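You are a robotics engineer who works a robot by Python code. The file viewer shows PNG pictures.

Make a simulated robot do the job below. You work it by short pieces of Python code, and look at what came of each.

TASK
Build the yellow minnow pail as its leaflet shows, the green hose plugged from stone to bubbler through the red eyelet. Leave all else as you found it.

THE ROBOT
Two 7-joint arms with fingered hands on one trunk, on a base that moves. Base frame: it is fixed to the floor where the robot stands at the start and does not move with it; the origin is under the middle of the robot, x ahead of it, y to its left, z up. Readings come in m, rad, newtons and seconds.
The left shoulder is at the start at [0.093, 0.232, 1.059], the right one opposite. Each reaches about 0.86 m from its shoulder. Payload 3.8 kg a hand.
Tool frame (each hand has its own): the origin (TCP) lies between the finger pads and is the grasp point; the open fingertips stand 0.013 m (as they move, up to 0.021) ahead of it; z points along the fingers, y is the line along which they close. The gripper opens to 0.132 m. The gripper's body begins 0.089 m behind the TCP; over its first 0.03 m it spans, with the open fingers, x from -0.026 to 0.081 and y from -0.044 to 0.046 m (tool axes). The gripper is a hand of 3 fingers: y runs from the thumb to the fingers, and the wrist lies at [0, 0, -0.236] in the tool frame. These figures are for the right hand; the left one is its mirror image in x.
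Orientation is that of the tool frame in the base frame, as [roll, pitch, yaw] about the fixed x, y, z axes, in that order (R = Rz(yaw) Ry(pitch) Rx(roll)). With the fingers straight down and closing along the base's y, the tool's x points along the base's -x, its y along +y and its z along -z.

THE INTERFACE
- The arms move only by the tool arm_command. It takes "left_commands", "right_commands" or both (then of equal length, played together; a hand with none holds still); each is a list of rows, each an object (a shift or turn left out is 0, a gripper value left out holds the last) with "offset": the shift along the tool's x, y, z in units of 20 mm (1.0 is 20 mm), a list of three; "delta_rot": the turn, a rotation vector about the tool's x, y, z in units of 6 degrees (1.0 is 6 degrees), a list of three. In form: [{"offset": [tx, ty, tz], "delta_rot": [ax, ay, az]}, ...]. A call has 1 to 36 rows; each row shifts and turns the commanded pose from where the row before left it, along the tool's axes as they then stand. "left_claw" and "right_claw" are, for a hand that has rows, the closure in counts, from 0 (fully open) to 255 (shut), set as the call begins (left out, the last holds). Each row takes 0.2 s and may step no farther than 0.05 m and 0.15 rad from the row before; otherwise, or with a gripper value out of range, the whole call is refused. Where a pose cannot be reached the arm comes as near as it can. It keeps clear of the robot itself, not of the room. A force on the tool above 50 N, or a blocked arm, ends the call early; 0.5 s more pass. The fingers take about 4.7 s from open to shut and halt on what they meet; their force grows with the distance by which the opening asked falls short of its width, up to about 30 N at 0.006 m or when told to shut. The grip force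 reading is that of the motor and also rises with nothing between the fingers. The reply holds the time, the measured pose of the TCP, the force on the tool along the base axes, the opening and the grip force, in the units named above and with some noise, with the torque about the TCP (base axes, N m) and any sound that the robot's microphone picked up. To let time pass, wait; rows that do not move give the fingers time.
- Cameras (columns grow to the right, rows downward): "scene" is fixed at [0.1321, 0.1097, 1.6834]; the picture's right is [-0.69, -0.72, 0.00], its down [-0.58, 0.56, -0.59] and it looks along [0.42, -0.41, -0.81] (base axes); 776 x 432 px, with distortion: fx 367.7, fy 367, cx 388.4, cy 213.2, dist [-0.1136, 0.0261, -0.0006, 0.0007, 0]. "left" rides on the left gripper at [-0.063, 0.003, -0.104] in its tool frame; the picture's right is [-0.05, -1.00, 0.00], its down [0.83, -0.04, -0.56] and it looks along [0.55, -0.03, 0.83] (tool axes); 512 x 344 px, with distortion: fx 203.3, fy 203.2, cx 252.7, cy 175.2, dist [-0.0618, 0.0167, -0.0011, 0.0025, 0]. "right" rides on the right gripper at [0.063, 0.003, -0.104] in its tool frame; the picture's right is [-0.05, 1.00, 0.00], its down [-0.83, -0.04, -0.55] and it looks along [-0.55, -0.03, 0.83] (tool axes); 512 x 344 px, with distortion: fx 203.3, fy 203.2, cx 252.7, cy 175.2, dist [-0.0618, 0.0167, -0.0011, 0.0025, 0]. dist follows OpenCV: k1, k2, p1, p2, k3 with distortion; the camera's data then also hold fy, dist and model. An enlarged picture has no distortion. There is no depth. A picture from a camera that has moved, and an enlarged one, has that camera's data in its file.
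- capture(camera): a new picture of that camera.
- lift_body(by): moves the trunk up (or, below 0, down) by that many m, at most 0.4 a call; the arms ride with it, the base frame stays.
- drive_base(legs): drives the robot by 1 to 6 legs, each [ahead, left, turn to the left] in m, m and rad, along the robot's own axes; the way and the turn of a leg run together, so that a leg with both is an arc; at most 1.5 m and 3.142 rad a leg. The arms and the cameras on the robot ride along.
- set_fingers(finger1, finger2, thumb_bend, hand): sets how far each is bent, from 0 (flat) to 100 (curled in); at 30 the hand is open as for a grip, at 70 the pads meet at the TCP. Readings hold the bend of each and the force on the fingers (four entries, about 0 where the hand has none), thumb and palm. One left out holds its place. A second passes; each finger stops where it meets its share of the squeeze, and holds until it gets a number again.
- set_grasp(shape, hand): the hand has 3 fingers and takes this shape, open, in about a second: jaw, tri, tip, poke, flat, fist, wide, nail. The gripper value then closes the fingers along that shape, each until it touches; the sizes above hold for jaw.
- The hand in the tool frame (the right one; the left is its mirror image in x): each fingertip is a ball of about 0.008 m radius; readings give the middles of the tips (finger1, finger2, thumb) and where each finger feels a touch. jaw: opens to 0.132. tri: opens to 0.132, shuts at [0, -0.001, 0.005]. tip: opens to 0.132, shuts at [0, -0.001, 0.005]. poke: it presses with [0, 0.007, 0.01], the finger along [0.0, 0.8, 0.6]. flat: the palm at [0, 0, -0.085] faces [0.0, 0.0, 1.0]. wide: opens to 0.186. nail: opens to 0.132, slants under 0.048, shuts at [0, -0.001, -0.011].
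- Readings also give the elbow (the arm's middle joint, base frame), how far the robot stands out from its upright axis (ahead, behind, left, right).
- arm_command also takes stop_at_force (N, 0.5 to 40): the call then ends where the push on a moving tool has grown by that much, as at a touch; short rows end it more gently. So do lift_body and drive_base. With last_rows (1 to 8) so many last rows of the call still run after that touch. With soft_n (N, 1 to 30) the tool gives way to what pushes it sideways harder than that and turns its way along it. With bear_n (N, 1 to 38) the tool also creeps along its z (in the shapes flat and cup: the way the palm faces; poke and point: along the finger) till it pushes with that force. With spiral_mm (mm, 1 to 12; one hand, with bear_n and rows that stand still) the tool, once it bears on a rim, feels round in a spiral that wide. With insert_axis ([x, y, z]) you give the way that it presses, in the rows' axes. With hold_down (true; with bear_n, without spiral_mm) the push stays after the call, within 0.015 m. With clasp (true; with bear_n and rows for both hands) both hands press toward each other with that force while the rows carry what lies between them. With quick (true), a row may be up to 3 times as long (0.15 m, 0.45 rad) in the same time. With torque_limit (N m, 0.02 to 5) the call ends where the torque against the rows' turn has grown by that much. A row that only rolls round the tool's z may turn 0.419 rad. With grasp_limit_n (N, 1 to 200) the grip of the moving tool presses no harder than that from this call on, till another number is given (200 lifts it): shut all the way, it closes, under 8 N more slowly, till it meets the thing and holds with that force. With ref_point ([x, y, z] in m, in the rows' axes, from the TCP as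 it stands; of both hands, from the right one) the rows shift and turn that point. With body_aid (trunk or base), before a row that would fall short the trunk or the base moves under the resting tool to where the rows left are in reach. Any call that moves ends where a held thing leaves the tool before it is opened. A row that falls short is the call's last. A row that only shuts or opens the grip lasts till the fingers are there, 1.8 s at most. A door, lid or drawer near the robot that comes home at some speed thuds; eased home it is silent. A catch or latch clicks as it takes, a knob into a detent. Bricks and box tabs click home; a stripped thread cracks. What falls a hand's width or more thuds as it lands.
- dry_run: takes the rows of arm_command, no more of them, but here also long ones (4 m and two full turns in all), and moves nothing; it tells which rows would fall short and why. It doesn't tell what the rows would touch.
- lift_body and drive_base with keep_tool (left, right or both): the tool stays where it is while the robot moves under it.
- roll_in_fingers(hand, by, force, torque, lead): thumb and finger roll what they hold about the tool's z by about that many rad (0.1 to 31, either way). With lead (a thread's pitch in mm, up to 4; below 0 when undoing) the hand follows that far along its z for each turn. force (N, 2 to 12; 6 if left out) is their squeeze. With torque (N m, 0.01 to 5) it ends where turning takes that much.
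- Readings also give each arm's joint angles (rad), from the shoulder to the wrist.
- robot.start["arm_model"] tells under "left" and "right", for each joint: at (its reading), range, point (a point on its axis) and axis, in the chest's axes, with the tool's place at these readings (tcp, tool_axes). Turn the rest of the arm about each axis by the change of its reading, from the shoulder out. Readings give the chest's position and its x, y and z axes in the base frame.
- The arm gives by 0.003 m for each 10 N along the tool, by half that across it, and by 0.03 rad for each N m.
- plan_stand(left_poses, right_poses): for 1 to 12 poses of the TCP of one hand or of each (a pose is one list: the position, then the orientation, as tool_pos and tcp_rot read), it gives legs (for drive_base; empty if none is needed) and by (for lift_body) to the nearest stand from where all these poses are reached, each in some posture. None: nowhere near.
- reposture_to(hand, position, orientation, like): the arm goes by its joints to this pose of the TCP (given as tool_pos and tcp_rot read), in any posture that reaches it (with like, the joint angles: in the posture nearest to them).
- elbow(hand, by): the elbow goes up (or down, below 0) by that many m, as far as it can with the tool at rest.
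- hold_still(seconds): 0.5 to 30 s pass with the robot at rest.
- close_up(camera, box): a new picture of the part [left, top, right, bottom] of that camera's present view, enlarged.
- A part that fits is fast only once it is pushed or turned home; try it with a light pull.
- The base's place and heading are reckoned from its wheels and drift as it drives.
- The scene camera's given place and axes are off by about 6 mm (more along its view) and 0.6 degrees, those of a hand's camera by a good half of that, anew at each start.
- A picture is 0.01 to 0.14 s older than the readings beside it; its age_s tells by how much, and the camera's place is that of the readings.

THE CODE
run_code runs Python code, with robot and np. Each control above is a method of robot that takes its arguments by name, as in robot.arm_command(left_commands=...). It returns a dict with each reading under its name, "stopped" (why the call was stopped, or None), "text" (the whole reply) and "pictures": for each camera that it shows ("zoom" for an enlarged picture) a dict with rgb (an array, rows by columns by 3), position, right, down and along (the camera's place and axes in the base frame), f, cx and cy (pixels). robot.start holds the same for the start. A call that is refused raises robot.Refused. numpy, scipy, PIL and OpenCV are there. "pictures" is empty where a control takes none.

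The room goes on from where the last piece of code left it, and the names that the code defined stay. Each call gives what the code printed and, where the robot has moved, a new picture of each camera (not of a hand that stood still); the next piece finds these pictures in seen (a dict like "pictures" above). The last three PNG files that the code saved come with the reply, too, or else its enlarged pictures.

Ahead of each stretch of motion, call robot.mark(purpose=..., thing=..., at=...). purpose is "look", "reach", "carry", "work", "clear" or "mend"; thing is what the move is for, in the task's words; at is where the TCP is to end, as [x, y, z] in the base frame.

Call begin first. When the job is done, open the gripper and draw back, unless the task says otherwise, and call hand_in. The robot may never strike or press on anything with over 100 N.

Request:
begin()

```text
The code runs in /workdir/runs/start0.
time: 0.0
left_tool_pos: [0.3708, 0.0335, 1.1091]
left_tcp_rot: [-3.141, 0.0, 3.14]
left_wrist_force: [1.0, -0.2, 0.5]
left_wrist_torque: [0.0, 0.01, 0.01]
left_finger_gap: 0.1318
left_finger_force: 0.1
left_shape: jaw
left_bend: [30.0, 30.0, 30.0]
left_finger forces: [0.0, 0.0, 0.0, 0.1, 0.1, 0.0]
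left_fingertips: [[-0.0112, 0.0735, 0.0053], [0.0119, 0.0744, 0.0051], [-0.0003, -0.0756, 0.0044]]
left_joint angles: [2.454, 0.827, -0.934, 1.735, -0.998, 2.004, 0.105]
left_elbow: [0.3719, 0.2975, 1.2062]
right_tool_pos: [0.2926, -0.3282, 1.089]
right_tcp_rot: [-3.142, 0.001, -3.141]
right_wrist_force: [0.0, 0.4, -0.7]
right_wrist_torque: [-0.01, 0.02, -0.03]
right_finger_gap: 0.1318
right_finger_force: 0.0
right_shape: jaw
right_bend: [30.0, 30.0, 30.0]
right_finger forces: [0.1, 0.1, 0.1, 0.0, 0.0, 0.1]
right_fingertips: [[0.0119, 0.0741, 0.0045], [-0.0119, 0.0746, 0.0052], [-0.0001, -0.0753, 0.004]]
right_joint angles: [1.093, 2.042, 0.257, 2.072, -0.735, 2.0, 2.503]
right_elbow: [0.1227, -0.5261, 1.1827]
trunk travel left (down, up): [-0.345, 0.136]
robot x, y, heading: [-0.0012, 0.0037, 0.002]
stands out: [0.458, 0.28, 0.365, 0.601]
chest position: [0.0479, 0.0003, 1.0452]
chest axes: [[0.8709, 0.0, -0.4915], [0.0, 1.0, 0.0], [0.4915, 0.0, 0.8709]]
at 0 s; pictures: scene, right, left
```

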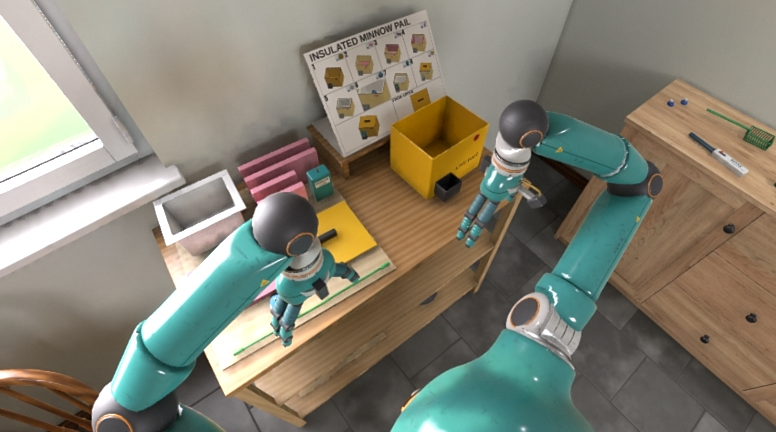

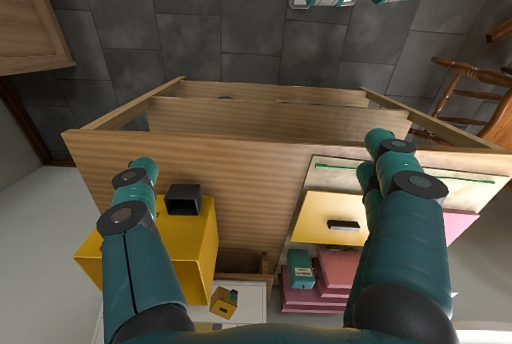

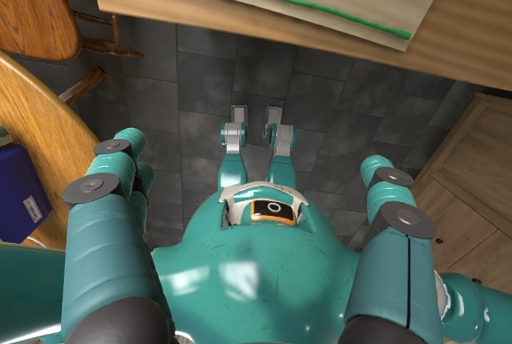

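```python
from PIL import Image
r=robot.close_up(camera="scene", box=[295,0,455,160])
z=r['pictures']['zoom']; print(z['rgb'].shape, {k:v for k,v in z.items() if k!='rgb'})
Image.fromarray(z['rgb']).save('leaf.png')
r=robot.close_up(camera="scene", box=[140,120,400,380])
Image.fromarray(r['pictures']['zoom']['rgb']).save('parts.png')
r=robot.close_up(camera="scene", box=[370,80,530,220])
Image.fromarray(r['pictures']['zoom']['rgb']).save('pail.png')
print(robot.start.keys())
print({k:v for k,v in robot.start['pictures']['scene'].items() if k!='rgb'})
print(robot.start['arm_model'])
```

```text
(436, 776, 3) {'position': array([0.1321, 0.1097, 1.6834]), 'right': array([-0.693, -0.721,  0.   ]), 'down': array([-0.5825,  0.5599, -0.5892]), 'along': array([ 0.4248, -0.4083, -0.808 ]), 'f': 942.7, 'cx': 424.6, 'cy': 572.9, 'age_s': 0.087}
dict_keys(['stopped', 'text', 'time', 'left_tool_pos', 'left_tcp_rot', 'left_wrist_force', 'left_wrist_torque', 'left_finger_gap', 'left_finger_force', 'left_shape', 'left_bend', 'left_finger forces', 'left_fingertips', 'left_joint angles', 'left_elbow', 'right_tool_pos', 'right_tcp_rot', 'right_wrist_force', 'right_wrist_torque', 'right_finger_gap', 'right_finger_force', 'right_shape', 'right_bend', 'right_finger forces', 'right_fingertips', 'right_joint angles', 'right_elbow', 'trunk travel left (down, up)', 'robot x, y, heading', 'stands out', 'chest position', 'chest axes', 'pictures', 'arm_model'])
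{'position': array([0.1321, 0.1097, 1.6834]), 'right': array([-0.693, -0.721,  0.   ]), 'down': array([-0.5825,  0.5599, -0.5892]), 'along': array([ 0.4248, -0.4083, -0.808 ]), 'f': 367.7, 'cx': 388.4, 'cy': 213.2, 'fy': 367.0, 'dist': array([-0.1136,  0.0261, -0.0006,  0.0007,  0.    ]), 'model': 'radial', 'age_s': 0.087}
{'left': {'at': [2.45411, 0.82764, -0.93427, 1.73486, -0.99885, 2.00434, 0.10542], 'range': [[-1.15192, 2.96706], [-0.40143, 2.56563], [-2.56563, 2.56563], [0.03491, 2.51327], [-2.86234, 2.86234], [-2.00713, 2.00713], [-3.00197, 3.00197]], 'point': [[0.02, 0.1739, 0.0], [0.0329, 0.2322, 0.0345], [0.086, 0.2597, 0.1106], [0.2037, 0.298, 0.3016], [0.1912, 0.2162, 0.3572], [0.1327, 0.0335, 0.4218], [0.1597, 0.0335, 0.3739]], 'axis': [[0.0, -0.9553, -0.2955], [-0.7728, -0.1875, 0.6063], [-0.5483, -0.2837, -0.7867], [0.8114, -0.4081, -0.4184], [0.2892, 0.9024, -0.3193], [0.8662, -0.1047, 0.4885], [-0.4912, 0.0001, 0.871]], 'slides': [False, False, False, False, False, False, False], 'tcp': [0.2488, 0.0335, 0.2159], 'tool_axes': [[-0.871, -0.0004, -0.4912], [-0.0003, 1.0, -0.0003], [0.4912, -0.0001, -0.871]]}, 'right': {'at': [1.09258, 2.04116, 0.25709, 2.07153, -0.73391, 2.00015, 2.50263], 'range': [[-1.15192, 2.96706], [-0.40143, 2.56563], [-2.56563, 2.56563], [0.03491, 2.51327], [-2.86234, 2.86234], [-2.00713, 2.00713], [-3.00197, 3.00197]], 'point': [[0.02, -0.1739, 0.0], [0.0381, -0.2397, 0.0105], [0.0235, -0.3285, 0.0459], [-0.0038, -0.526, 0.1556], [0.0209, -0.4757, 0.2381], [0.075, -0.3281, 0.3654], [0.1021, -0.3281, 0.3176]], 'axis': [[0.0, -0.9553, 0.2955], [-0.4603, -0.2624, -0.8481], [-0.1506, -0.9184, 0.3658], [-0.9632, 0.2196, 0.1549], [0.2676, 0.7296, 0.6294], [-0.6983, 0.5969, -0.3951], [0.4923, -0.0002, -0.8704]], 'slides': [False, False, False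, False, False, False, False], 'tcp': [0.1914, -0.3281, 0.1597], 'tool_axes': [[-0.8704, 0.0007, -0.4923], [0.0007, 1.0, 0.0001], [0.4923, -0.0002, -0.8704]]}}
at 0 s; pictures: leaf.png, parts.png, pail.png
```

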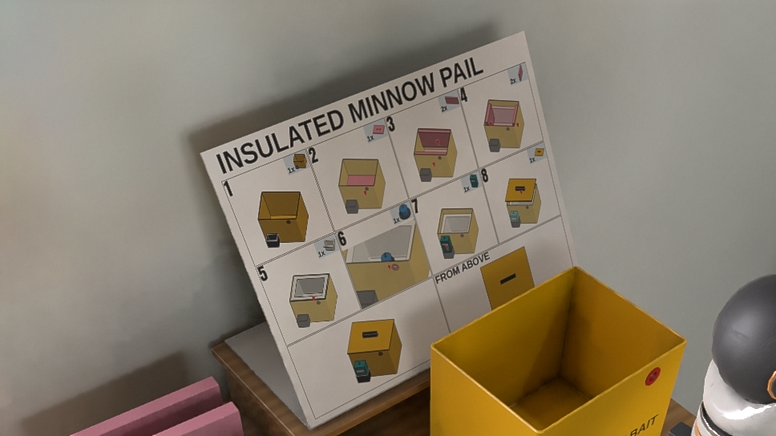

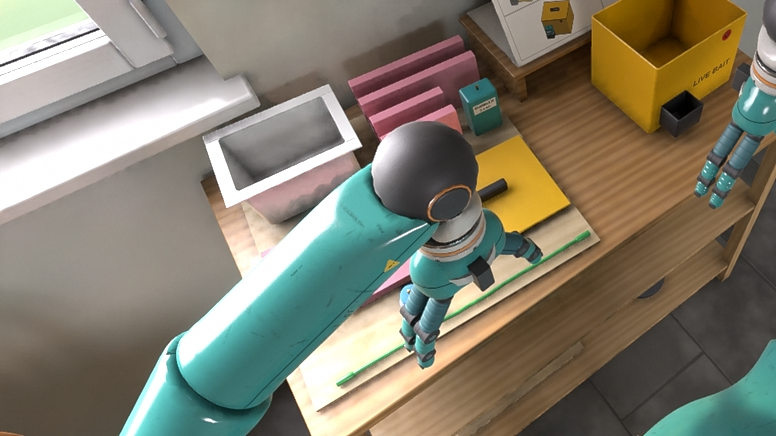

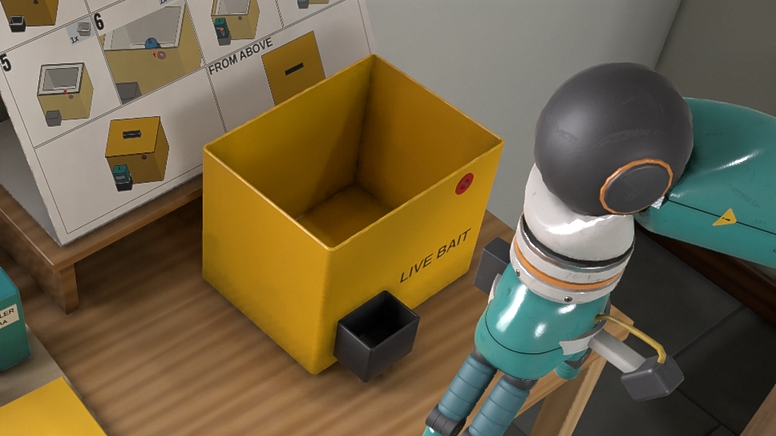

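```python
def zoom(cam, box, name=None):
    r=robot.close_up(camera=cam, box=list(box))
    z=r['pictures']['zoom']
    if name: Image.fromarray(z['rgb']).save(name)
    return z
z=zoom('scene',[310,50,382,95],'l1.png');print(z['f'])
z=zoom('scene',[370,25,442,70],'l2.png')
z=zoom('scene',[325,78,397,123],'l3.png')
```

```text
3321.4
at 0 s; pictures: l1.png, l2.png, l3.png
```

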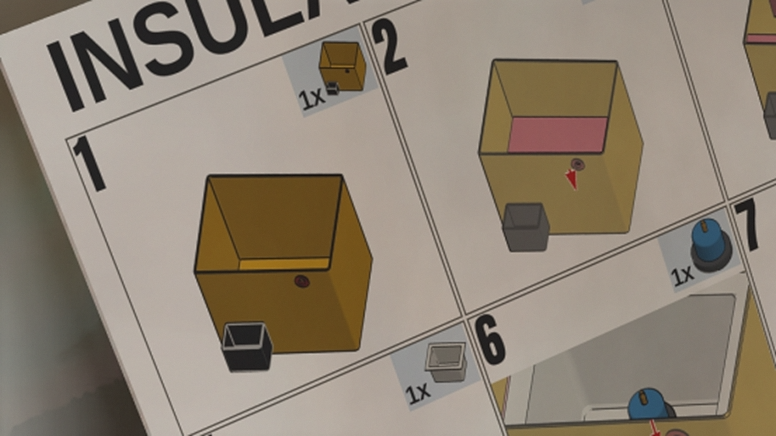

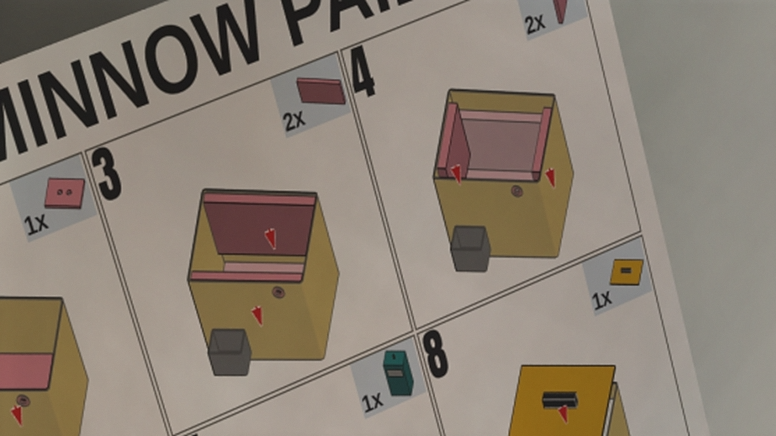

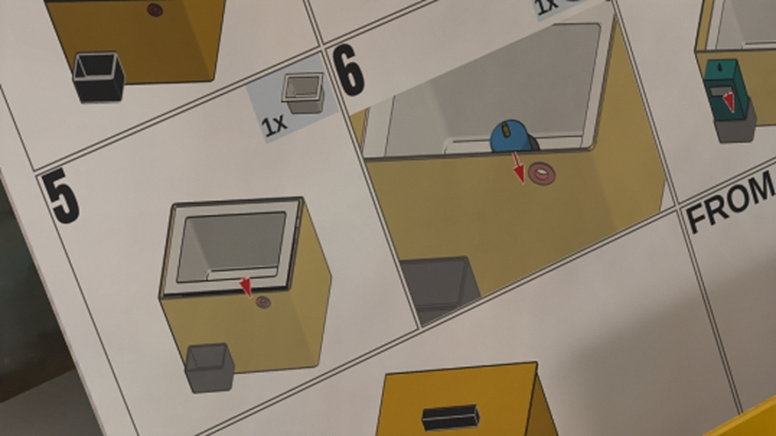

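```python
z=zoom('scene',[380,55,452,100],'l4.png');print(z['f'])
z=zoom('scene',[340,105,412,150],'l5.png')
z=zoom('scene',[385,80,457,125],'l6.png')
```

```text
3366.9
at 0 s; pictures: l4.png, l5.png, l6.png
```

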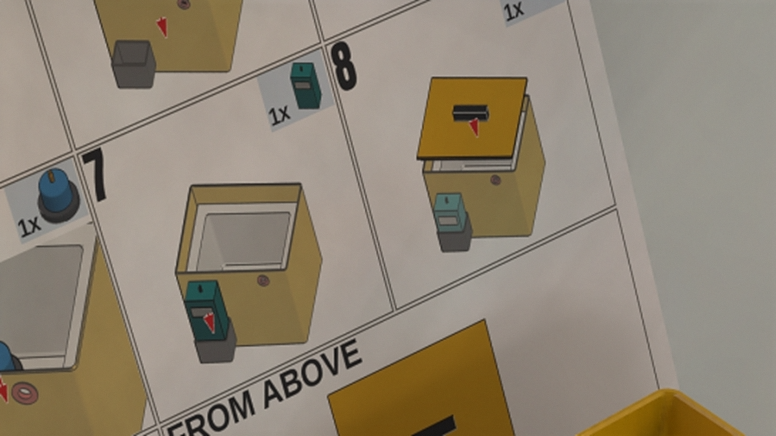

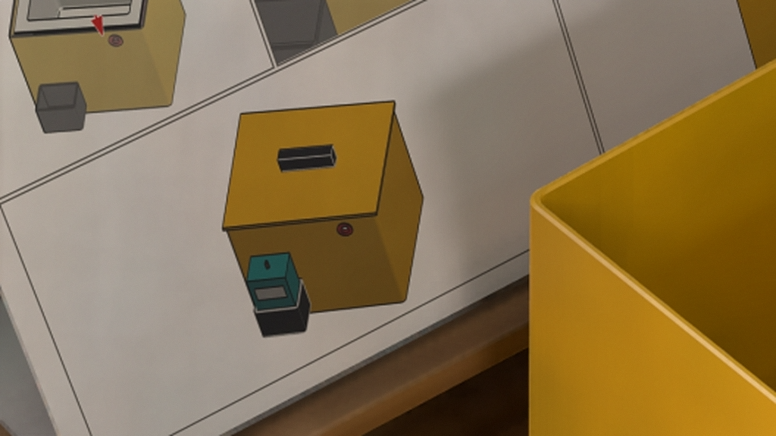

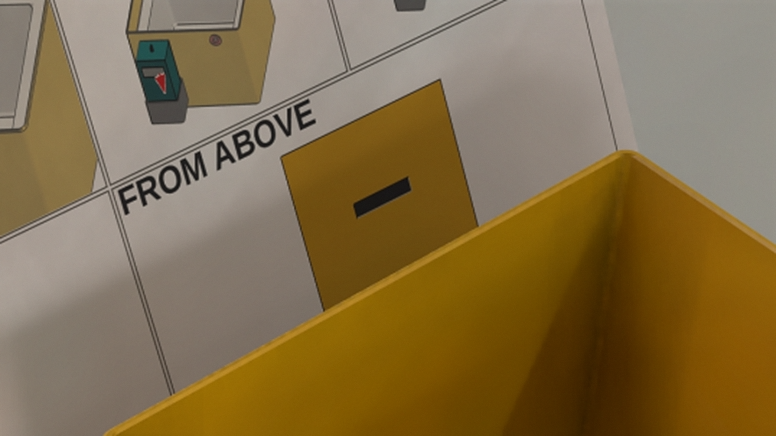

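```python
z=zoom('scene',[230,130,350,210],'p1.png');print(z['f'])
z=zoom('scene',[145,160,265,260],'p2.png')
z=zoom('scene',[205,260,345,380],'p3.png')
```

```text
1944.0
at 0 s; pictures: p1.png, p2.png, p3.png
```

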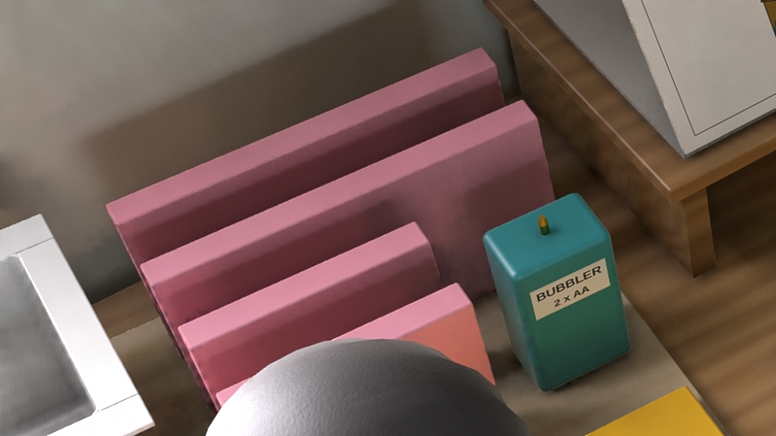

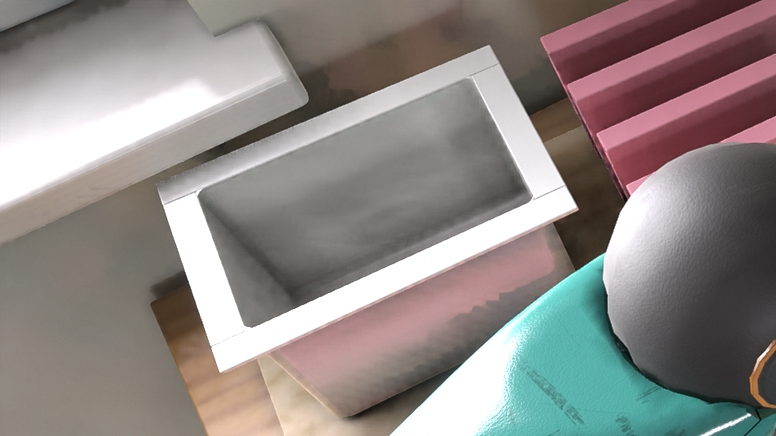

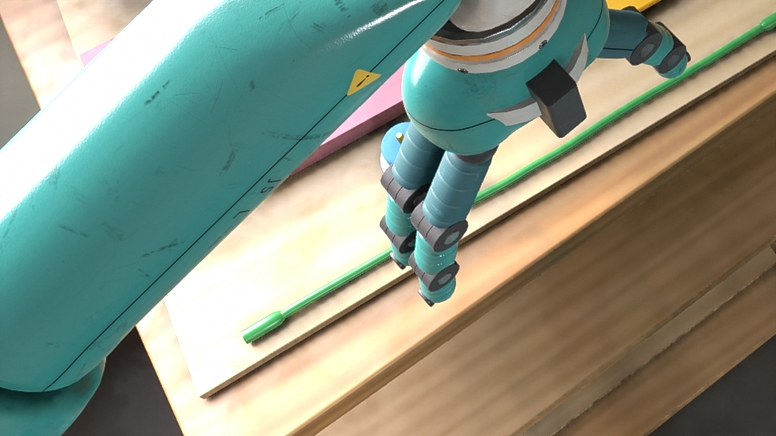

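```python
z=zoom('right',[260,140,512,330],'p4.png');print(z['f'])
z=zoom('right',[60,160,280,330],'p5.png')
z=zoom('left',[250,0,450,80],'p6.png')
```

```text
351.8
at 0 s; pictures: p4.png, p5.png, p6.png
```

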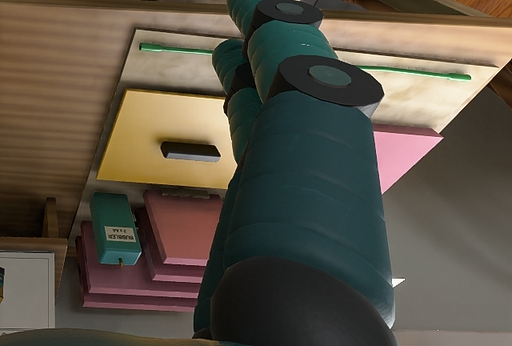

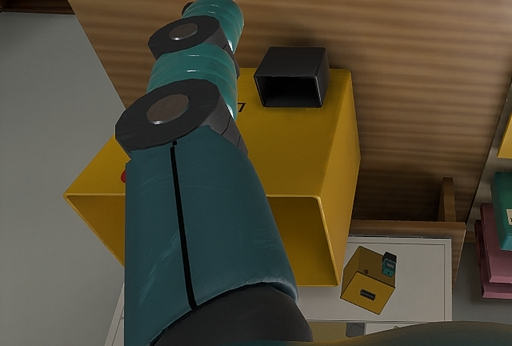

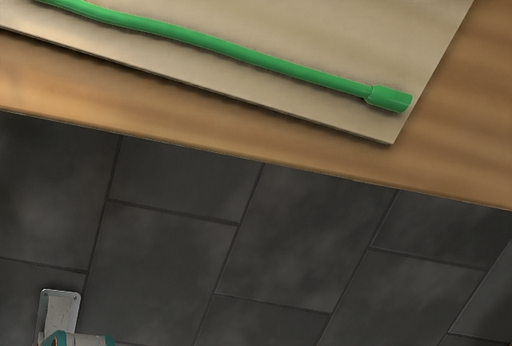

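```python
import cv2
from scipy.spatial.transform import Rotation as Rot
np.set_printoptions(precision=4, suppress=True)
def ray(p,u,v):
    fx=p['f']; fy=p.get('fy',fx)
    if 'dist' in p and p['dist'] is not None:
        K=np.array([[fx,0,p['cx']],[0,fy,p['cy']],[0,0,1]])
        x,y=cv2.undistortPointsIter(np.array([[[u,v]]],float),K,np.array(p['dist'],float),None,None,(3,50,1e-9))[0,0]
    else:
        x=(u-p['cx'])/fx; y=(v-p['cy'])/fy
    d=np.array(p['right'])*x+np.array(p['down'])*y+np.array(p['along'])
    return np.array(p['position'],float), d/np.linalg.norm(d)
def onz(p,u,v,z):
    o,d=ray(p,u,v); return o+d*(z-o[2])/d[2]
def onplane(p,u,v,pt,n):
    o,d=ray(p,u,v); n=np.array(n,float); return o+d*np.dot(np.array(pt)-o,n)/np.dot(d,n)
def tri(*obs):
    A=np.zeros((3,3));b=np.zeros(3);rs=[]
    for p,u,v in obs:
        o,d=ray(p,u,v); M=np.eye(3)-np.outer(d,d);A+=M;b+=M@o;rs.append((o,M))
    X=np.linalg.solve(A,b)
    return X,[round(float(np.linalg.norm(M@(X-o))),4) for o,M in rs]
def proj(p,X):
    X=np.array(X,float)-p['position']
    x,y,z=X@p['right'],X@p['down'],X@p['along']
    x/=z;y/=z
    if 'dist' in p and p['dist'] is not None:
        k1,k2,p1,p2,k3=p['dist'];r2=x*x+y*y;k=1+k1*r2+k2*r2*r2+k3*r2**3
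        x,y=x*k+2*p1*x*y+p2*(r2+2*x*x),y*k+p1*(r2+2*y*y)+2*p2*x*y
    return np.array([p['f']*x+p['cx'],p.get('fy',p['f'])*y+p['cy']])
Z={}
def zoom(cam, box, name):
    r=robot.close_up(camera=cam, box=[int(b) for b in box])
    z=r['pictures']['zoom']; Z[name]=z
    Image.fromarray(z['rgb']).save(name+'.png')
    return z
zoom('scene',[380,90,500,205],'sp')
zoom('right',[150,175,240,235],'rp')
zoom('right',[140,245,230,315],'rp2')
```

```text
at 0 s; pictures: sp.png, rp.png, rp2.png
```

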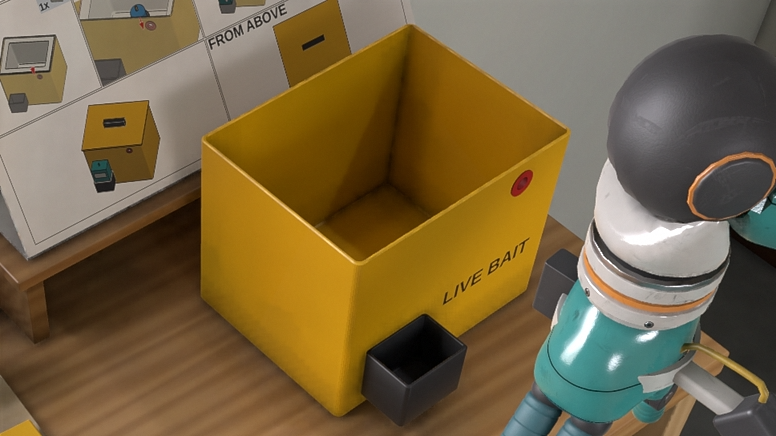

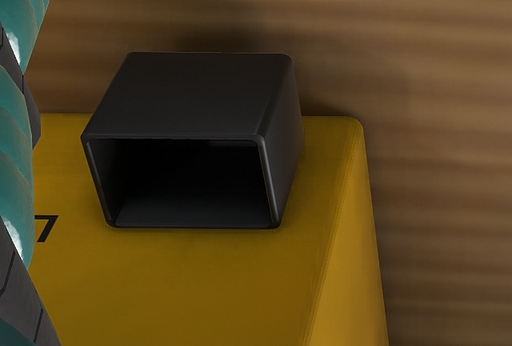

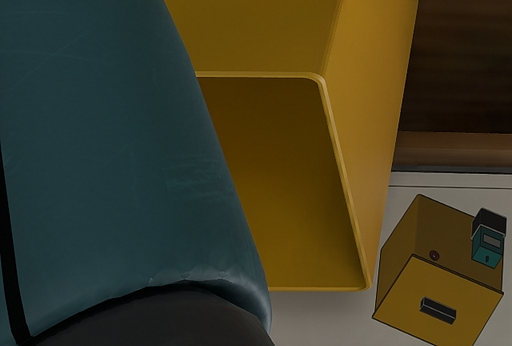

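```python
sp,rp,rp2=Z['sp'],Z['rp'],Z['rp2']
S0=robot.start['pictures']['scene'];R0=robot.start['pictures']['right'];L0=robot.start['pictures']['left']
print('FL top',tri((sp,358,265),(rp2,325,72)))
print('BL top',tri((sp,200,138),(rp2,373,292)))
print('FL bot',tri((sp,338,419),(rp,364,115)))
print('FR top',tri((sp,572,129),(R0,73,257)))
print('pocket FL top',tri((sp,405,385),(rp,263,135)))
print('pocket FR top',tri((sp,467,347),(rp,80,134)))
print('pocket BL top',tri((sp,365,352),(rp,280,228)))
print('pocket BR top',tri((sp,425,314),(rp,106,228)))
print('pocket FL bot',tri((sp,401,427),(rp,291,54)))
zoom('scene',[325,195,405,280],'s_lid')
zoom('right',[280,145,370,250],'r_lid')
zoom('left',[360,0,450,60],'l_hose')
```

```text
FL top (array([ 0.5372, -0.4373,  0.9941]), [0.0052, 0.0052])
BL top (array([ 0.7096, -0.4497,  0.9952]), [0.005, 0.005])
FL bot (array([ 0.5316, -0.4346,  0.8277]), [0.0044, 0.0044])
FR top (array([ 0.5262, -0.6671,  0.9908]), [0.0048, 0.0048])
pocket FL top (array([ 0.4897, -0.455 ,  0.8888]), [0.005, 0.005])
pocket FR top (array([ 0.4824, -0.5181,  0.8905]), [0.0036, 0.0036])
pocket BL top (array([ 0.5323, -0.4567,  0.8912]), [0.0042, 0.0042])
pocket BR top (array([ 0.5275, -0.5214,  0.8908]), [0.0029, 0.0029])
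pocket FL bot (array([ 0.4831, -0.4514,  0.8482]), [0.0039, 0.0039])
at 0 s; pictures: s_lid.png, r_lid.png, l_hose.png
```

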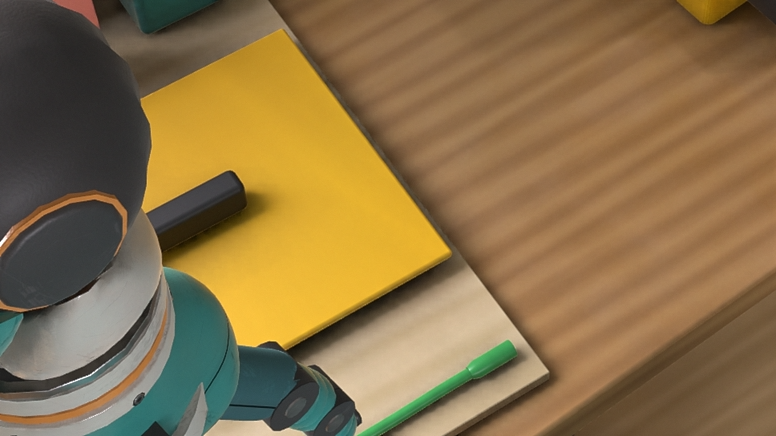

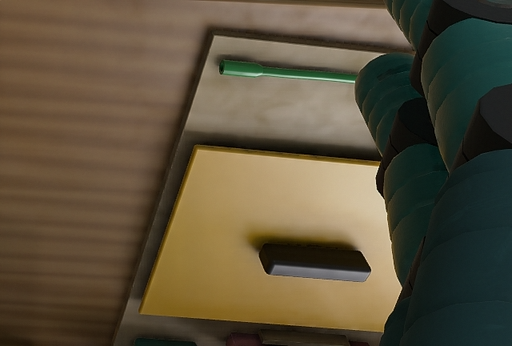

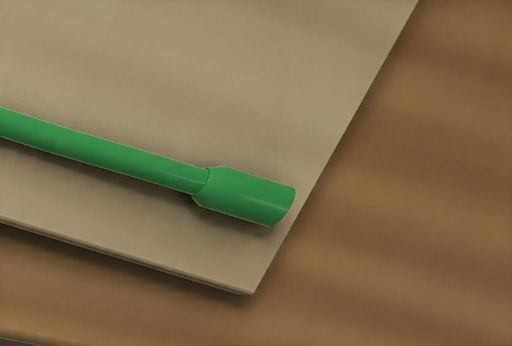

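```python
def Rm(rpy): return Rot.from_euler('xyz',rpy).as_matrix()
st=robot.start
def tips(r,h):
    R=Rm(r[h+'_tcp_rot']);p=np.array(r[h+'_tool_pos'])
    return [p+R@np.array(t) for t in r[h+'_fingertips']]
def draw(p,pts,name,rad=None,col=(255,0,0)):
    im=np.ascontiguousarray(p['rgb']).copy()
    for X in pts:
        u,v=proj(p,X)
        cv2.drawMarker(im,(int(round(u)),int(round(v))),col,cv2.MARKER_CROSS,7,1)
        if rad:
            d=(np.array(X)-p['position'])@p['along']
            cv2.circle(im,(int(round(u)),int(round(v))),int(p['f']*rad/d),col,1)
    Image.fromarray(im).save(name+'.png')
z=zoom('scene',[435,215,507,255],'s_rt');draw(z,tips(st,'right'),'s_rt',0.008)
z=zoom('scene',[250,315,322,355],'s_lt');draw(z,tips(st,'left'),'s_lt',0.008)
z=zoom('scene',[320,255,392,295],'s_lt2');draw(z,tips(st,'left'),'s_lt2',0.008)
```

```text
at 0 s; pictures: s_rt.png, s_lt.png, s_lt2.png
```

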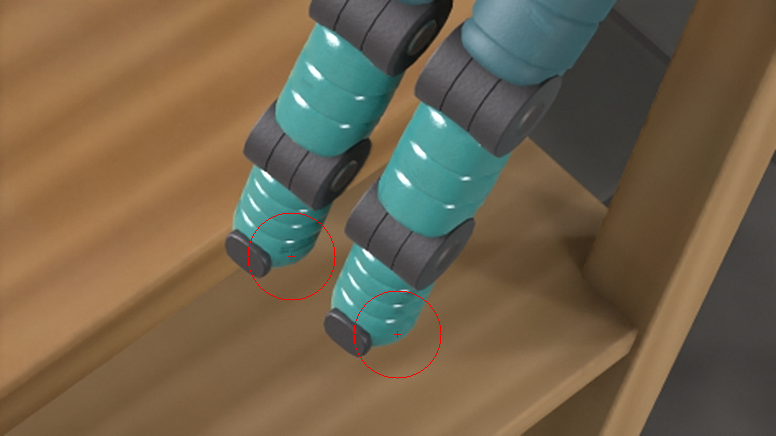

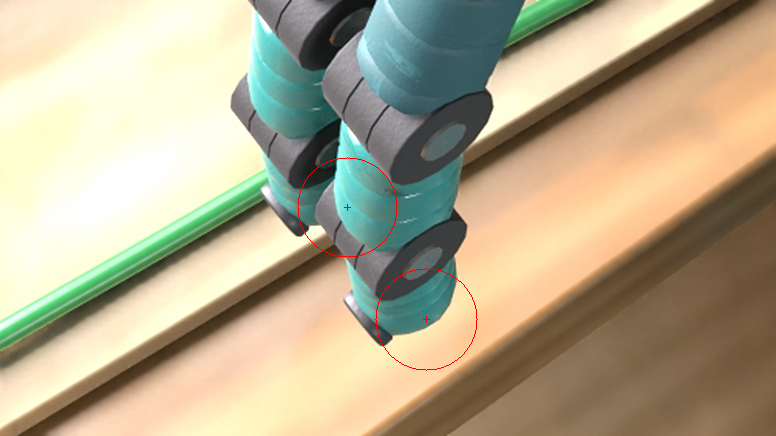

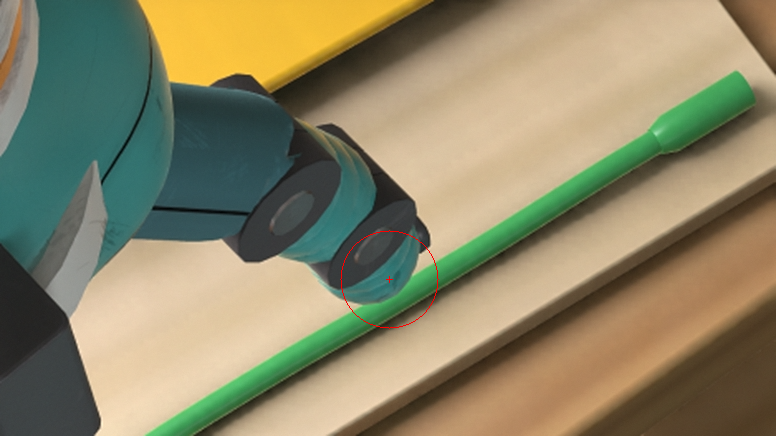

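```python
zoom('scene',[285,135,357,205],'s_bub')
zoom('right',[270,245,360,320],'r_bub')
zoom('right',[425,160,512,250],'r_fl')
```

```text
at 0 s; pictures: s_bub.png, r_bub.png, r_fl.png
```

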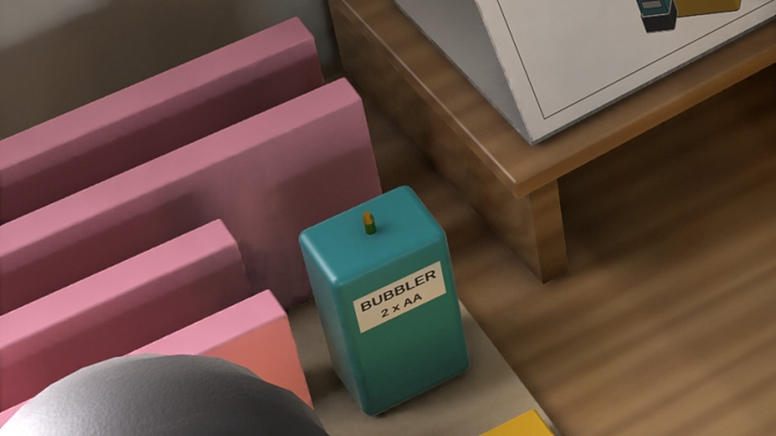

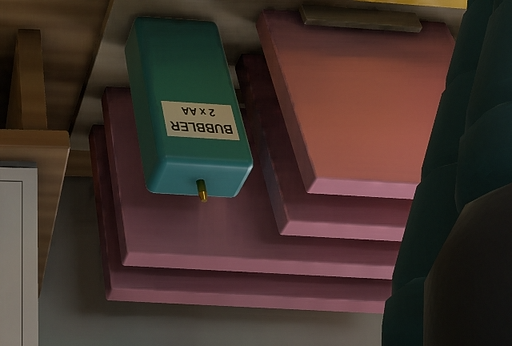

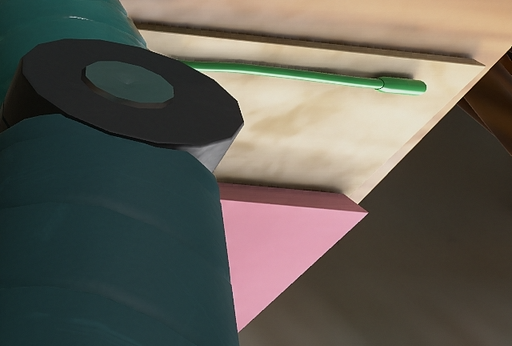

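```python
zoom('scene',[205,335,277,400],'s_hose2')
zoom('scene',[440,115,512,155],'s_eye')
zoom('right',[50,215,136,275],'r_eye')
```

```text
at 0 s; pictures: s_hose2.png, s_eye.png, r_eye.png
```

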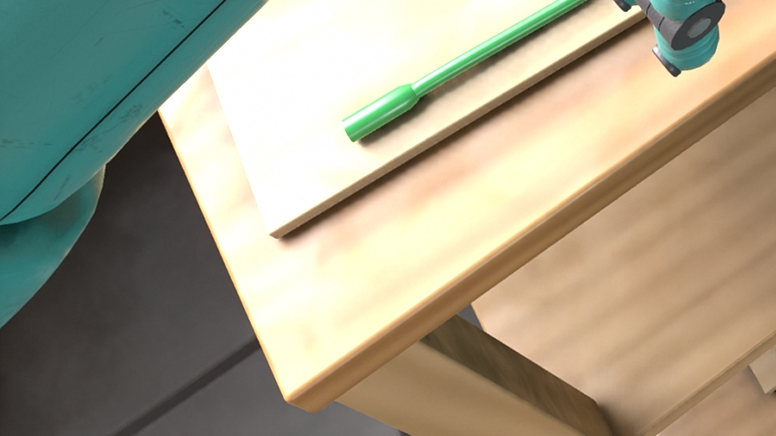

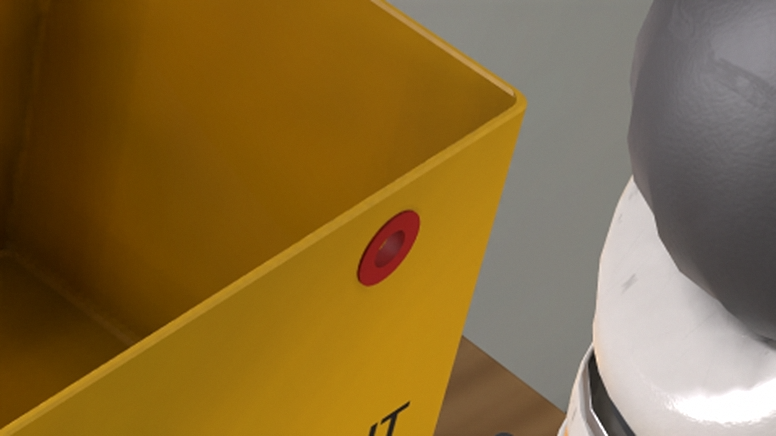

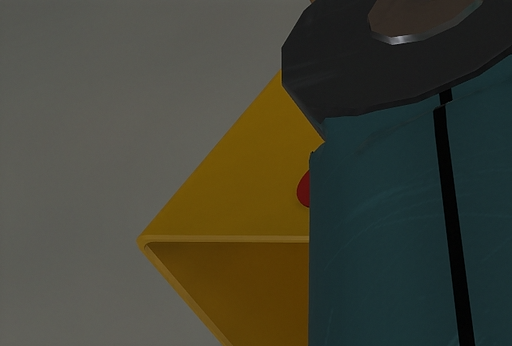

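```python
from scipy.optimize import least_squares
Z['S0']=S0;Z['R0']=R0;Z['L0']=L0
CAM={};STAND={}
for k in Z:
    CAM[k]={'s':'scene','r':'right','l':'left'}[k[0].lower()];STAND[k]=0
cur_stand=0
def zoom(cam, box, name):
    r=robot.close_up(camera=cam, box=[int(b) for b in box])
    z=r['pictures']['zoom']; Z[name]=z;CAM[name]=cam;STAND[name]=cur_stand
    Image.fromarray(z['rgb']).save(name+'.png')
    return z
def cap(cam,name):
    r=robot.capture(camera=cam)
    z=r['pictures'][cam]; Z[name]=z;CAM[name]=cam;STAND[name]=cur_stand
    Image.fromarray(z['rgb']).save(name+'.png')
    return z
CAL={'scene':np.zeros(6),'right':np.zeros(6),'left':np.zeros(6)}
SOFF={0:np.zeros(3)}  # world = Rz(th)*(p-c)+c + (dx,dy)
SC=np.array([0.55,-0.3,0])
def s2w(p,s=None,so=None):
    so=SOFF[cur_stand if s is None else s] if so is None else so
    return Rot.from_rotvec([0,0,so[2]]).apply(np.array(p)-SC)+SC+np.array([so[0],so[1],0])
def w2s(p,s=None):
    so=SOFF[cur_stand if s is None else s]
    return Rot.from_rotvec([0,0,-so[2]]).apply(np.array(p)-SC-np.array([so[0],so[1],0]))+SC
def C(name,cal=None,soff=None):
    p=dict(Z[name]);c=(cal or CAL)[CAM[name]]
    R=np.array([p['right'],p['down'],p['along']]).T
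    pos=p['position']+R@c[:3];R=R@Rot.from_rotvec(c[3:]).as_matrix()
    if CAM[name]!='scene':
        so=(soff or SOFF)[STAND[name]]
        pos=s2w(pos,so=so);R=Rot.from_rotvec([0,0,so[2]]).as_matrix()@R
    p['position']=pos;p['right'],p['down'],p['along']=R.T
    return p
OBS={};KNOWN=[]
def ob(n,*a):
    OBS.setdefault(n,[]).extend(a)
ob('pFLt',('sp',358,265),('rp2',325,72))
ob('pBLt',('sp',201,138),('rp2',372,291))
ob('pFRt',('s_eye',527,100),('r_eye',135,238))
ob('kFLt',('sp',405,386),('rp',263,135))
ob('kFRt',('sp',467,347),('rp',80,134))
ob('bdFR',('s_lid',550,373),('r_lid',212,35),('l_hose',254,293))
ob('bdFL',('s_hose2',271,234),('r_fl',485,66))
ob('lidFR',('s_lid',452,252),('r_lid',196,149))
ob('lidBR',('s_lid',282,28),('r_lid',140,314))
ob('hoseR',('s_lid',512,348),('r_lid',221,67),('l_hose',285,206))
ob('hoseRc',('s_lid',469,374),('r_lid',263,71),('l_hose',201,183))
ob('hoseL',('s_hose2',347,131),('r_fl',425,88))
ob('hoseLc',('s_hose2',415,92),('r_fl',379,84))
ob('bubnip',('s_bub',368,213),('r_bub',204,200))
ob('lab1',('s_bub',439,261),('r_bub',167,136))
ob('lab2',('s_bub',353,301),('r_bub',238,140))
ob('lab3',('s_bub',361,332),('r_bub',231,105))
ob('lab4',('s_bub',446,291),('r_bub',162,101))
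ob('f1Rf',('s_bub',285,314),('r_bub',316,178))
ob('f1Rb',('s_bub',269,290),('r_bub',306,193))
ob('f2Rb',('s_bub',221,219),('r_bub',279,235))
ob('f3Rb',('s_bub',344,77),('r_bub',122,265))
ob('f4Rb',('s_bub',297,17),('r_bub',106,300))
tr=tips(st,'right');tl=tips(st,'left')
for nm,X,uv in [('s_rt',tr[1],(275,228)),('s_rt',tr[0],(376,305)),('s_lt',tl[1],(399,285)),('s_lt2',tl[2],(370,255))]:
    print(proj(Z[nm],X),uv);KNOWN.append((nm,X,uv,0,0.002))
PT={}
def bundle(verbose=True):
    names=[n for n in OBS if len(OBS[n])>1]
    sts=[s for s in SOFF if s!=0]
    def unpack(x):
        cal={'scene':x[0:6],'right':x[6:12],'left':x[12:18]}
        so={0:np.zeros(3)}
        for i,s in enumerate(sts): so[s]=x[18+3*i:21+3*i]
        return cal,so
    def res(x,out=None):
        cal,so=unpack(x);r=[]
        r+=list(cal['scene']/np.array([.005,.005,.008,.008,.008,.008]))
        for h in('right','left'): r+=list(cal[h]/np.array([.0025,.0025,.004,.005,.005,.005]))
        for s in sts: r+=list(so[s]/np.array([.02,.02,.02]))
        cache={}
        def cc(n):
            if n not in cache: cache[n]=C(n,cal,so)
            return cache[n]
        for n in names:
            rs=[ray(cc(p),u,v) for p,u,v in OBS[n]]
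            X,_=tri(*[(cc(p),u,v) for p,u,v in OBS[n]])
            ws=[1/(0.0004+1.2*np.linalg.norm(X-o)/Z[ob_[0]]['f']) for (o,d),ob_ in zip(rs,OBS[n])]
            A=sum(w*w*(np.eye(3)-np.outer(d,d)) for (o,d),w in zip(rs,ws));b=sum(w*w*(np.eye(3)-np.outer(d,d))@o for (o,d),w in zip(rs,ws))
            X=np.linalg.solve(A,b);e=[]
            for (o,d),w in zip(rs,ws):
                v=(X-o)-d*((X-o)@d);r+=list(v*w);e.append(round(1000*np.linalg.norm(v),1))
            if out is not None: out[n]=(X,e)
        for nm,X,uv,s,sg in KNOWN:
            o,d=ray(cc(nm),*uv);X=s2w(X,so=so[s]);v=(X-o)-d*((X-o)@d);r+=list(v/sg)
            if out is not None: out['K'+nm+str(uv)]=(X,round(1000*np.linalg.norm(v),1))
        return np.array(r)
    x0=np.concatenate([CAL['scene'],CAL['right'],CAL['left']]+[SOFF[s] for s in sts])
    s=least_squares(res,x0,x_scale=0.005,loss='soft_l1')
    cal,so=unpack(s.x);CAL.update(cal);SOFF.update(so)
    out={};res(s.x,out)
    for n,(X,e) in out.items():
        PT[n]=X
        if verbose: print(n,X,[float(a) for a in np.atleast_1d(e)])
    print(CAL,SOFF)
bundle()
```

```text
[290.7075 256.139 ] (275, 228)
[396.6841 333.8312] (376, 305)
[426.4539 319.2558] (399, 285)
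[388.741  278.7842] (370, 255)
pFLt [ 0.5316 -0.4361  0.9964] [1.3, 0.7]
pBLt [ 0.702  -0.4491  0.9975] [0.3, 0.2]
pFRt [ 0.5147 -0.6571  0.9983] [0.1, 0.2]
kFLt [ 0.4865 -0.4556  0.8878] [0.9, 0.4]
kFRt [ 0.4785 -0.5181  0.8918] [0.7, 0.3]
bdFR [ 0.4336 -0.2138  0.8275] [0.4, 0.7, 0.1]
bdFL [0.5173 0.2561 0.8269] [0.0, 0.1]
lidFR [ 0.5131 -0.2201  0.8437] [0.5, 0.7]
lidBR [ 0.6879 -0.2505  0.8433] [0.0, 0.0]
hoseR [ 0.4544 -0.2075  0.8344] [0.5, 0.2, 0.3]
hoseRc [ 0.4582 -0.1807  0.8356] [0.2, 0.1, 0.1]
hoseL [0.5259 0.2167 0.8361] [0.4, 1.0]
hoseLc [0.5227 0.1915 0.8329] [0.0, 0.1]
bubnip [ 0.7589 -0.2261  0.9396] [0.3, 0.5]
lab1 [ 0.736  -0.2438  0.9133] [0.2, 0.3]
lab2 [ 0.7441 -0.2013  0.9127] [0.0, 0.1]
lab3 [ 0.7431 -0.2009  0.8918] [0.3, 0.5]
lab4 [ 0.7351 -0.2437  0.8927] [0.4, 0.6]
f1Rf [ 0.7369 -0.1649  0.9395] [0.2, 0.3]
f1Rb [ 0.7528 -0.1681  0.9395] [0.2, 0.4]
f2Rb [ 0.8014 -0.1771  0.9398] [0.2, 0.4]
f3Rb [ 0.8359 -0.2706  0.9397] [0.0, 0.0]
f4Rb [ 0.8847 -0.2793  0.9395] [0.2, 0.4]
Ks_rt(275, 228) [ 0.3045 -0.2536  1.0838] [0.6]
Ks_rt(376, 305) [ 0.2807 -0.2541  1.0845] [1.3]
Ks_lt(399, 285) [0.359  0.1079 1.104 ] [0.6]
Ks_lt2(370, 255) [ 0.371  -0.0421  1.1047] [1.1]
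{'scene': array([ 0.0029,  0.0038,  0.0023, -0.0019, -0.0001, -0.0032]), 'right': array([-0.0016,  0.0004, -0.0045, -0.0002, -0.0025,  0.0031]), 'left': array([-0.0012,  0.0002,  0.0037, -0.0013, -0.0024, -0.0008])} {0: array([0., 0., 0.])}
at 0 s; pictures: none, as the robot has not moved
```

```python
zoom('scene',[145,160,265,260],'s_lin')
zoom('scene',[230,130,350,210],'s_foam')
zoom('left',[180,80,340,240],'l_feet')
s=C('S0');r0=C('R0');l0=C('L0')
print('table FL',onz(C('s_hose2'),286,400,0.822),'FR',onz(r0,61,131,0.822),'mid',onz(l0,300,48,0.822),onz(l0,500,88,0.822),'BL',onz(C('s_lin'),150,303,0.822))
for z in (0.935,0.94,0.945):
    c=[onz(C('s_lin'),*uv,z) for uv in [(157,183),(490,45),(578,209),(219,371)]]
    print(z,c,[np.linalg.norm(c[i]-c[i-1]) for i in range(4)])
c=[onz(C('s_lin'),*uv,0.943) for uv in [(197,191),(471,76),(534,199),(247,329)]]
print('inner',c,[np.linalg.norm(c[i]-c[i-1]) for i in range(4)])
print('liner bottom FL',onz(C('s_lin'),345,419,0.828))
f=C('s_foam')
for n,uvs in dict(f4=[(107,205),(481,48),(496,65),(117,225)],f3=[(140,265),(522,100),(537,118),(151,287)],f2=[(179,327),(415,222),(430,242),(190,350)],f1=[(216,393),(457,283),(472,304)]).items():
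    c=[onz(f,*uv,0.9396) for uv in uvs];print(n,c,[round(np.linalg.norm(c[i]-c[i-1]),4) for i in range(len(c))])
print('feet',onz(l0,238,106,0.02),onz(l0,274,107,0.02),onz(r0,300,8,0.02))
print('pail bottom',onz(C('sp'),338,419,0.822),onz(C('rp'),364,115,0.822))
print('pail BR',onz(C('sp'),410,23,0.997))
```

```text
table FL [0.4659 0.2798 0.822 ] FR [ 0.3504 -0.7238  0.822 ] mid [ 0.4266 -0.0397  0.822 ] [ 0.3885 -0.4223  0.822 ] BL [1.012  0.2192 0.822 ]
0.935 [array([0.9812, 0.1656, 0.935 ]), array([ 0.9441, -0.0415,  0.935 ]), array([ 0.7835, -0.0125,  0.935 ]), array([0.8226, 0.195 , 0.935 ])] [np.float64(0.16122507081124393), np.float64(0.21044064034483204), np.float64(0.1631698183675167), np.float64(0.2111430586175515)]
0.94 [array([0.9754, 0.1652, 0.94  ]), array([ 0.9386, -0.0405,  0.94  ]), array([ 0.7791, -0.0117,  0.94  ]), array([0.818 , 0.1944, 0.94  ])] [np.float64(0.16014196196827055), np.float64(0.20902690166677407), np.float64(0.16207364472472674), np.float64(0.20972460109869032)]
0.945 [array([0.9697, 0.1648, 0.945 ]), array([ 0.9331, -0.0395,  0.945 ]), array([ 0.7747, -0.0109,  0.945 ]), array([0.8133, 0.1938, 0.945 ])] [np.float64(0.1590588531252969), np.float64(0.20761316298871607), np.float64(0.16097747108193666), np.float64(0.20830614357982913)]
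inner [array([0.949 , 0.1498, 0.943 ]), array([ 0.9191, -0.0174,  0.943 ]), array([0.8016, 0.0042, 0.943 ]), array([0.8314, 0.1707, 0.943 ])] [np.float64(0.11948155781479995), np.float64(0.16994662635736626), np.float64(0.1194505224570197), np.float64(0.16914071682989773)]
liner bottom FL [0.8326 0.1644 0.828 ]
f4 [array([ 0.9214, -0.0682,  0.9396]), array([ 0.8844, -0.2788,  0.9396]), array([ 0.8676, -0.2766,  0.9396]), array([ 0.9054, -0.0647,  0.9396])] [np.float64(0.0164), np.float64(0.2138), np.float64(0.0169), np.float64(0.2152)]
f3 [array([ 0.8731, -0.0591,  0.9396]), array([ 0.8357, -0.2704,  0.9396]), array([ 0.819 , -0.268 ,  0.9396]), array([ 0.8563, -0.0554,  0.9396])] [np.float64(0.0172), np.float64(0.2146), np.float64(0.0168), np.float64(0.2158)]
f2 [array([ 0.8239, -0.0518,  0.9396]), array([ 0.8016, -0.1767,  0.9396]), array([ 0.7849, -0.1742,  0.9396]), array([ 0.8074, -0.048 ,  0.9396])] [np.float64(0.0169), np.float64(0.1268), np.float64(0.0169), np.float64(0.1282)]
f1 [array([ 0.7755, -0.0429,  0.9396]), array([ 0.7528, -0.1679,  0.9396]), array([ 0.7364, -0.1652,  0.9396])] [np.float64(0.1283), np.float64(0.127), np.float64(0.0167)]
feet [0.1094 0.1089 0.02  ] [ 0.1142 -0.0993  0.02  ] [ 0.1053 -0.1032  0.02  ]
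pail bottom [ 0.5315 -0.4389  0.822 ] [ 0.5322 -0.4371  0.822 ]
pail BR [ 0.6864 -0.6703  0.997 ]
at 0 s; pictures: s_lin.png, s_foam.png, l_feet.png
```

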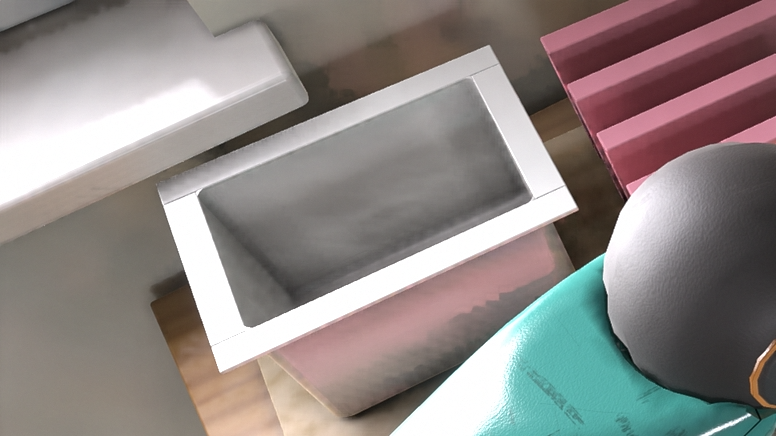

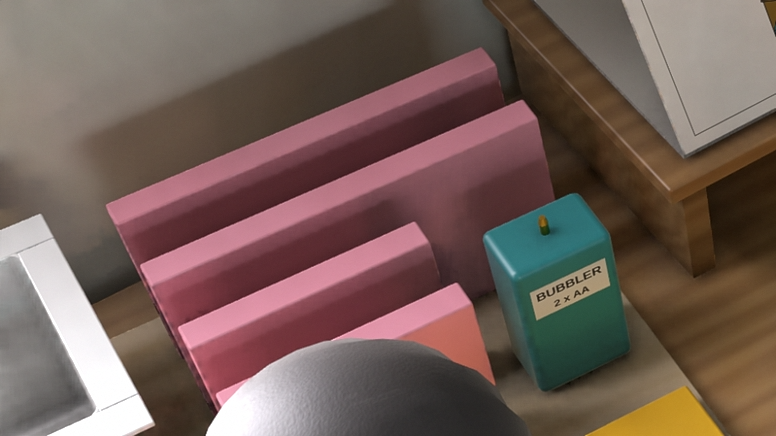

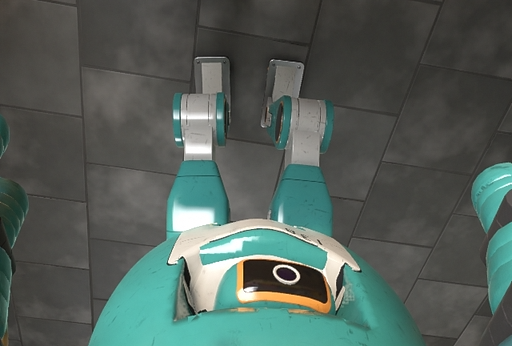

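```python
def Rdown(yaw_deg):  # fingers down; yaw 0 = start orientation (tool y along +y)
    return Rot.from_euler('z',yaw_deg,degrees=True).as_matrix()@np.diag([-1.,1,-1])
def pose(p,R): return [float(a) for a in p]+[float(a) for a in Rot.from_matrix(R).as_euler('xyz')]
P=[pose([0.68,0.11,0.84],Rdown(-10)),pose([0.61,-0.553,1.12],Rdown(-4)),pose([0.61,-0.553,0.84],Rdown(-4)),pose([0.895,-0.172,0.93],Rdown(80)),pose([0.895,-0.172,1.06],Rdown(80)),pose([0.82,0.08,0.93],Rdown(80))]
for kw in (dict(left_poses=P),dict(right_poses=P),dict(right_poses=P[1:5]),dict(right_poses=P[1:3]),dict(left_poses=P[3:6])):
    try:
        r=robot.plan_stand(**kw);print(list(kw),r['text'])
    except Exception as e: print(e)
e=C('s_eye')
a=PT['pFLt'];b=PT['pFRt'];u=(b-a);u[2]=0;u/=np.linalg.norm(u);n=np.array([u[1],-u[0],0]);print(u,n)
for uv in [(389,248),(412,210),(366,286),(402,230),(378,267)]:
    X=onplane(e,*uv,a+n*0.002,n);print(X,(X-a)@u)
zoom('scene',[250,280,322,320],'s_stone')
zoom('scene',[352,72,402,112],'s_l6')
zoom('scene',[355,35,400,60],'s_l2')
```

```text
['left_poses'] legs: [[0.15, 0.0, 0.0], [0.0, 0.0, -1.571]]
by: 0.1
['right_poses'] legs: [[0.15, 0.0, 0.0], [0.0, 0.0, 1.047]]
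by: 0.1
['right_poses'] legs: [[0.15, 0.0, 0.0], [0.0, 0.0, 1.047]]
by: 0.1
['right_poses'] legs: [[0.075, -0.15, 0.0], [0.0, 0.0, 0.262]]
by: 0.1
['left_poses'] legs: [[0.15, 0.0, 0.0], [0.0, 0.0, -1.571]]
by: 0.1
[-0.0759 -0.9971  0.    ] [-0.9971  0.0759  0.    ]
[ 0.5165 -0.6071  0.9759] 0.1716668310930331
[ 0.5161 -0.6132  0.9858] 0.17777215253791334
[ 0.517  -0.6009  0.966 ] 0.16549290725988153
[ 0.5162 -0.6109  0.9801] 0.1755573948622419
[ 0.5167 -0.6042  0.9708] 0.1688236464382534
at 0 s; pictures: scene, s_stone.png, s_l6.png, s_l2.png
```

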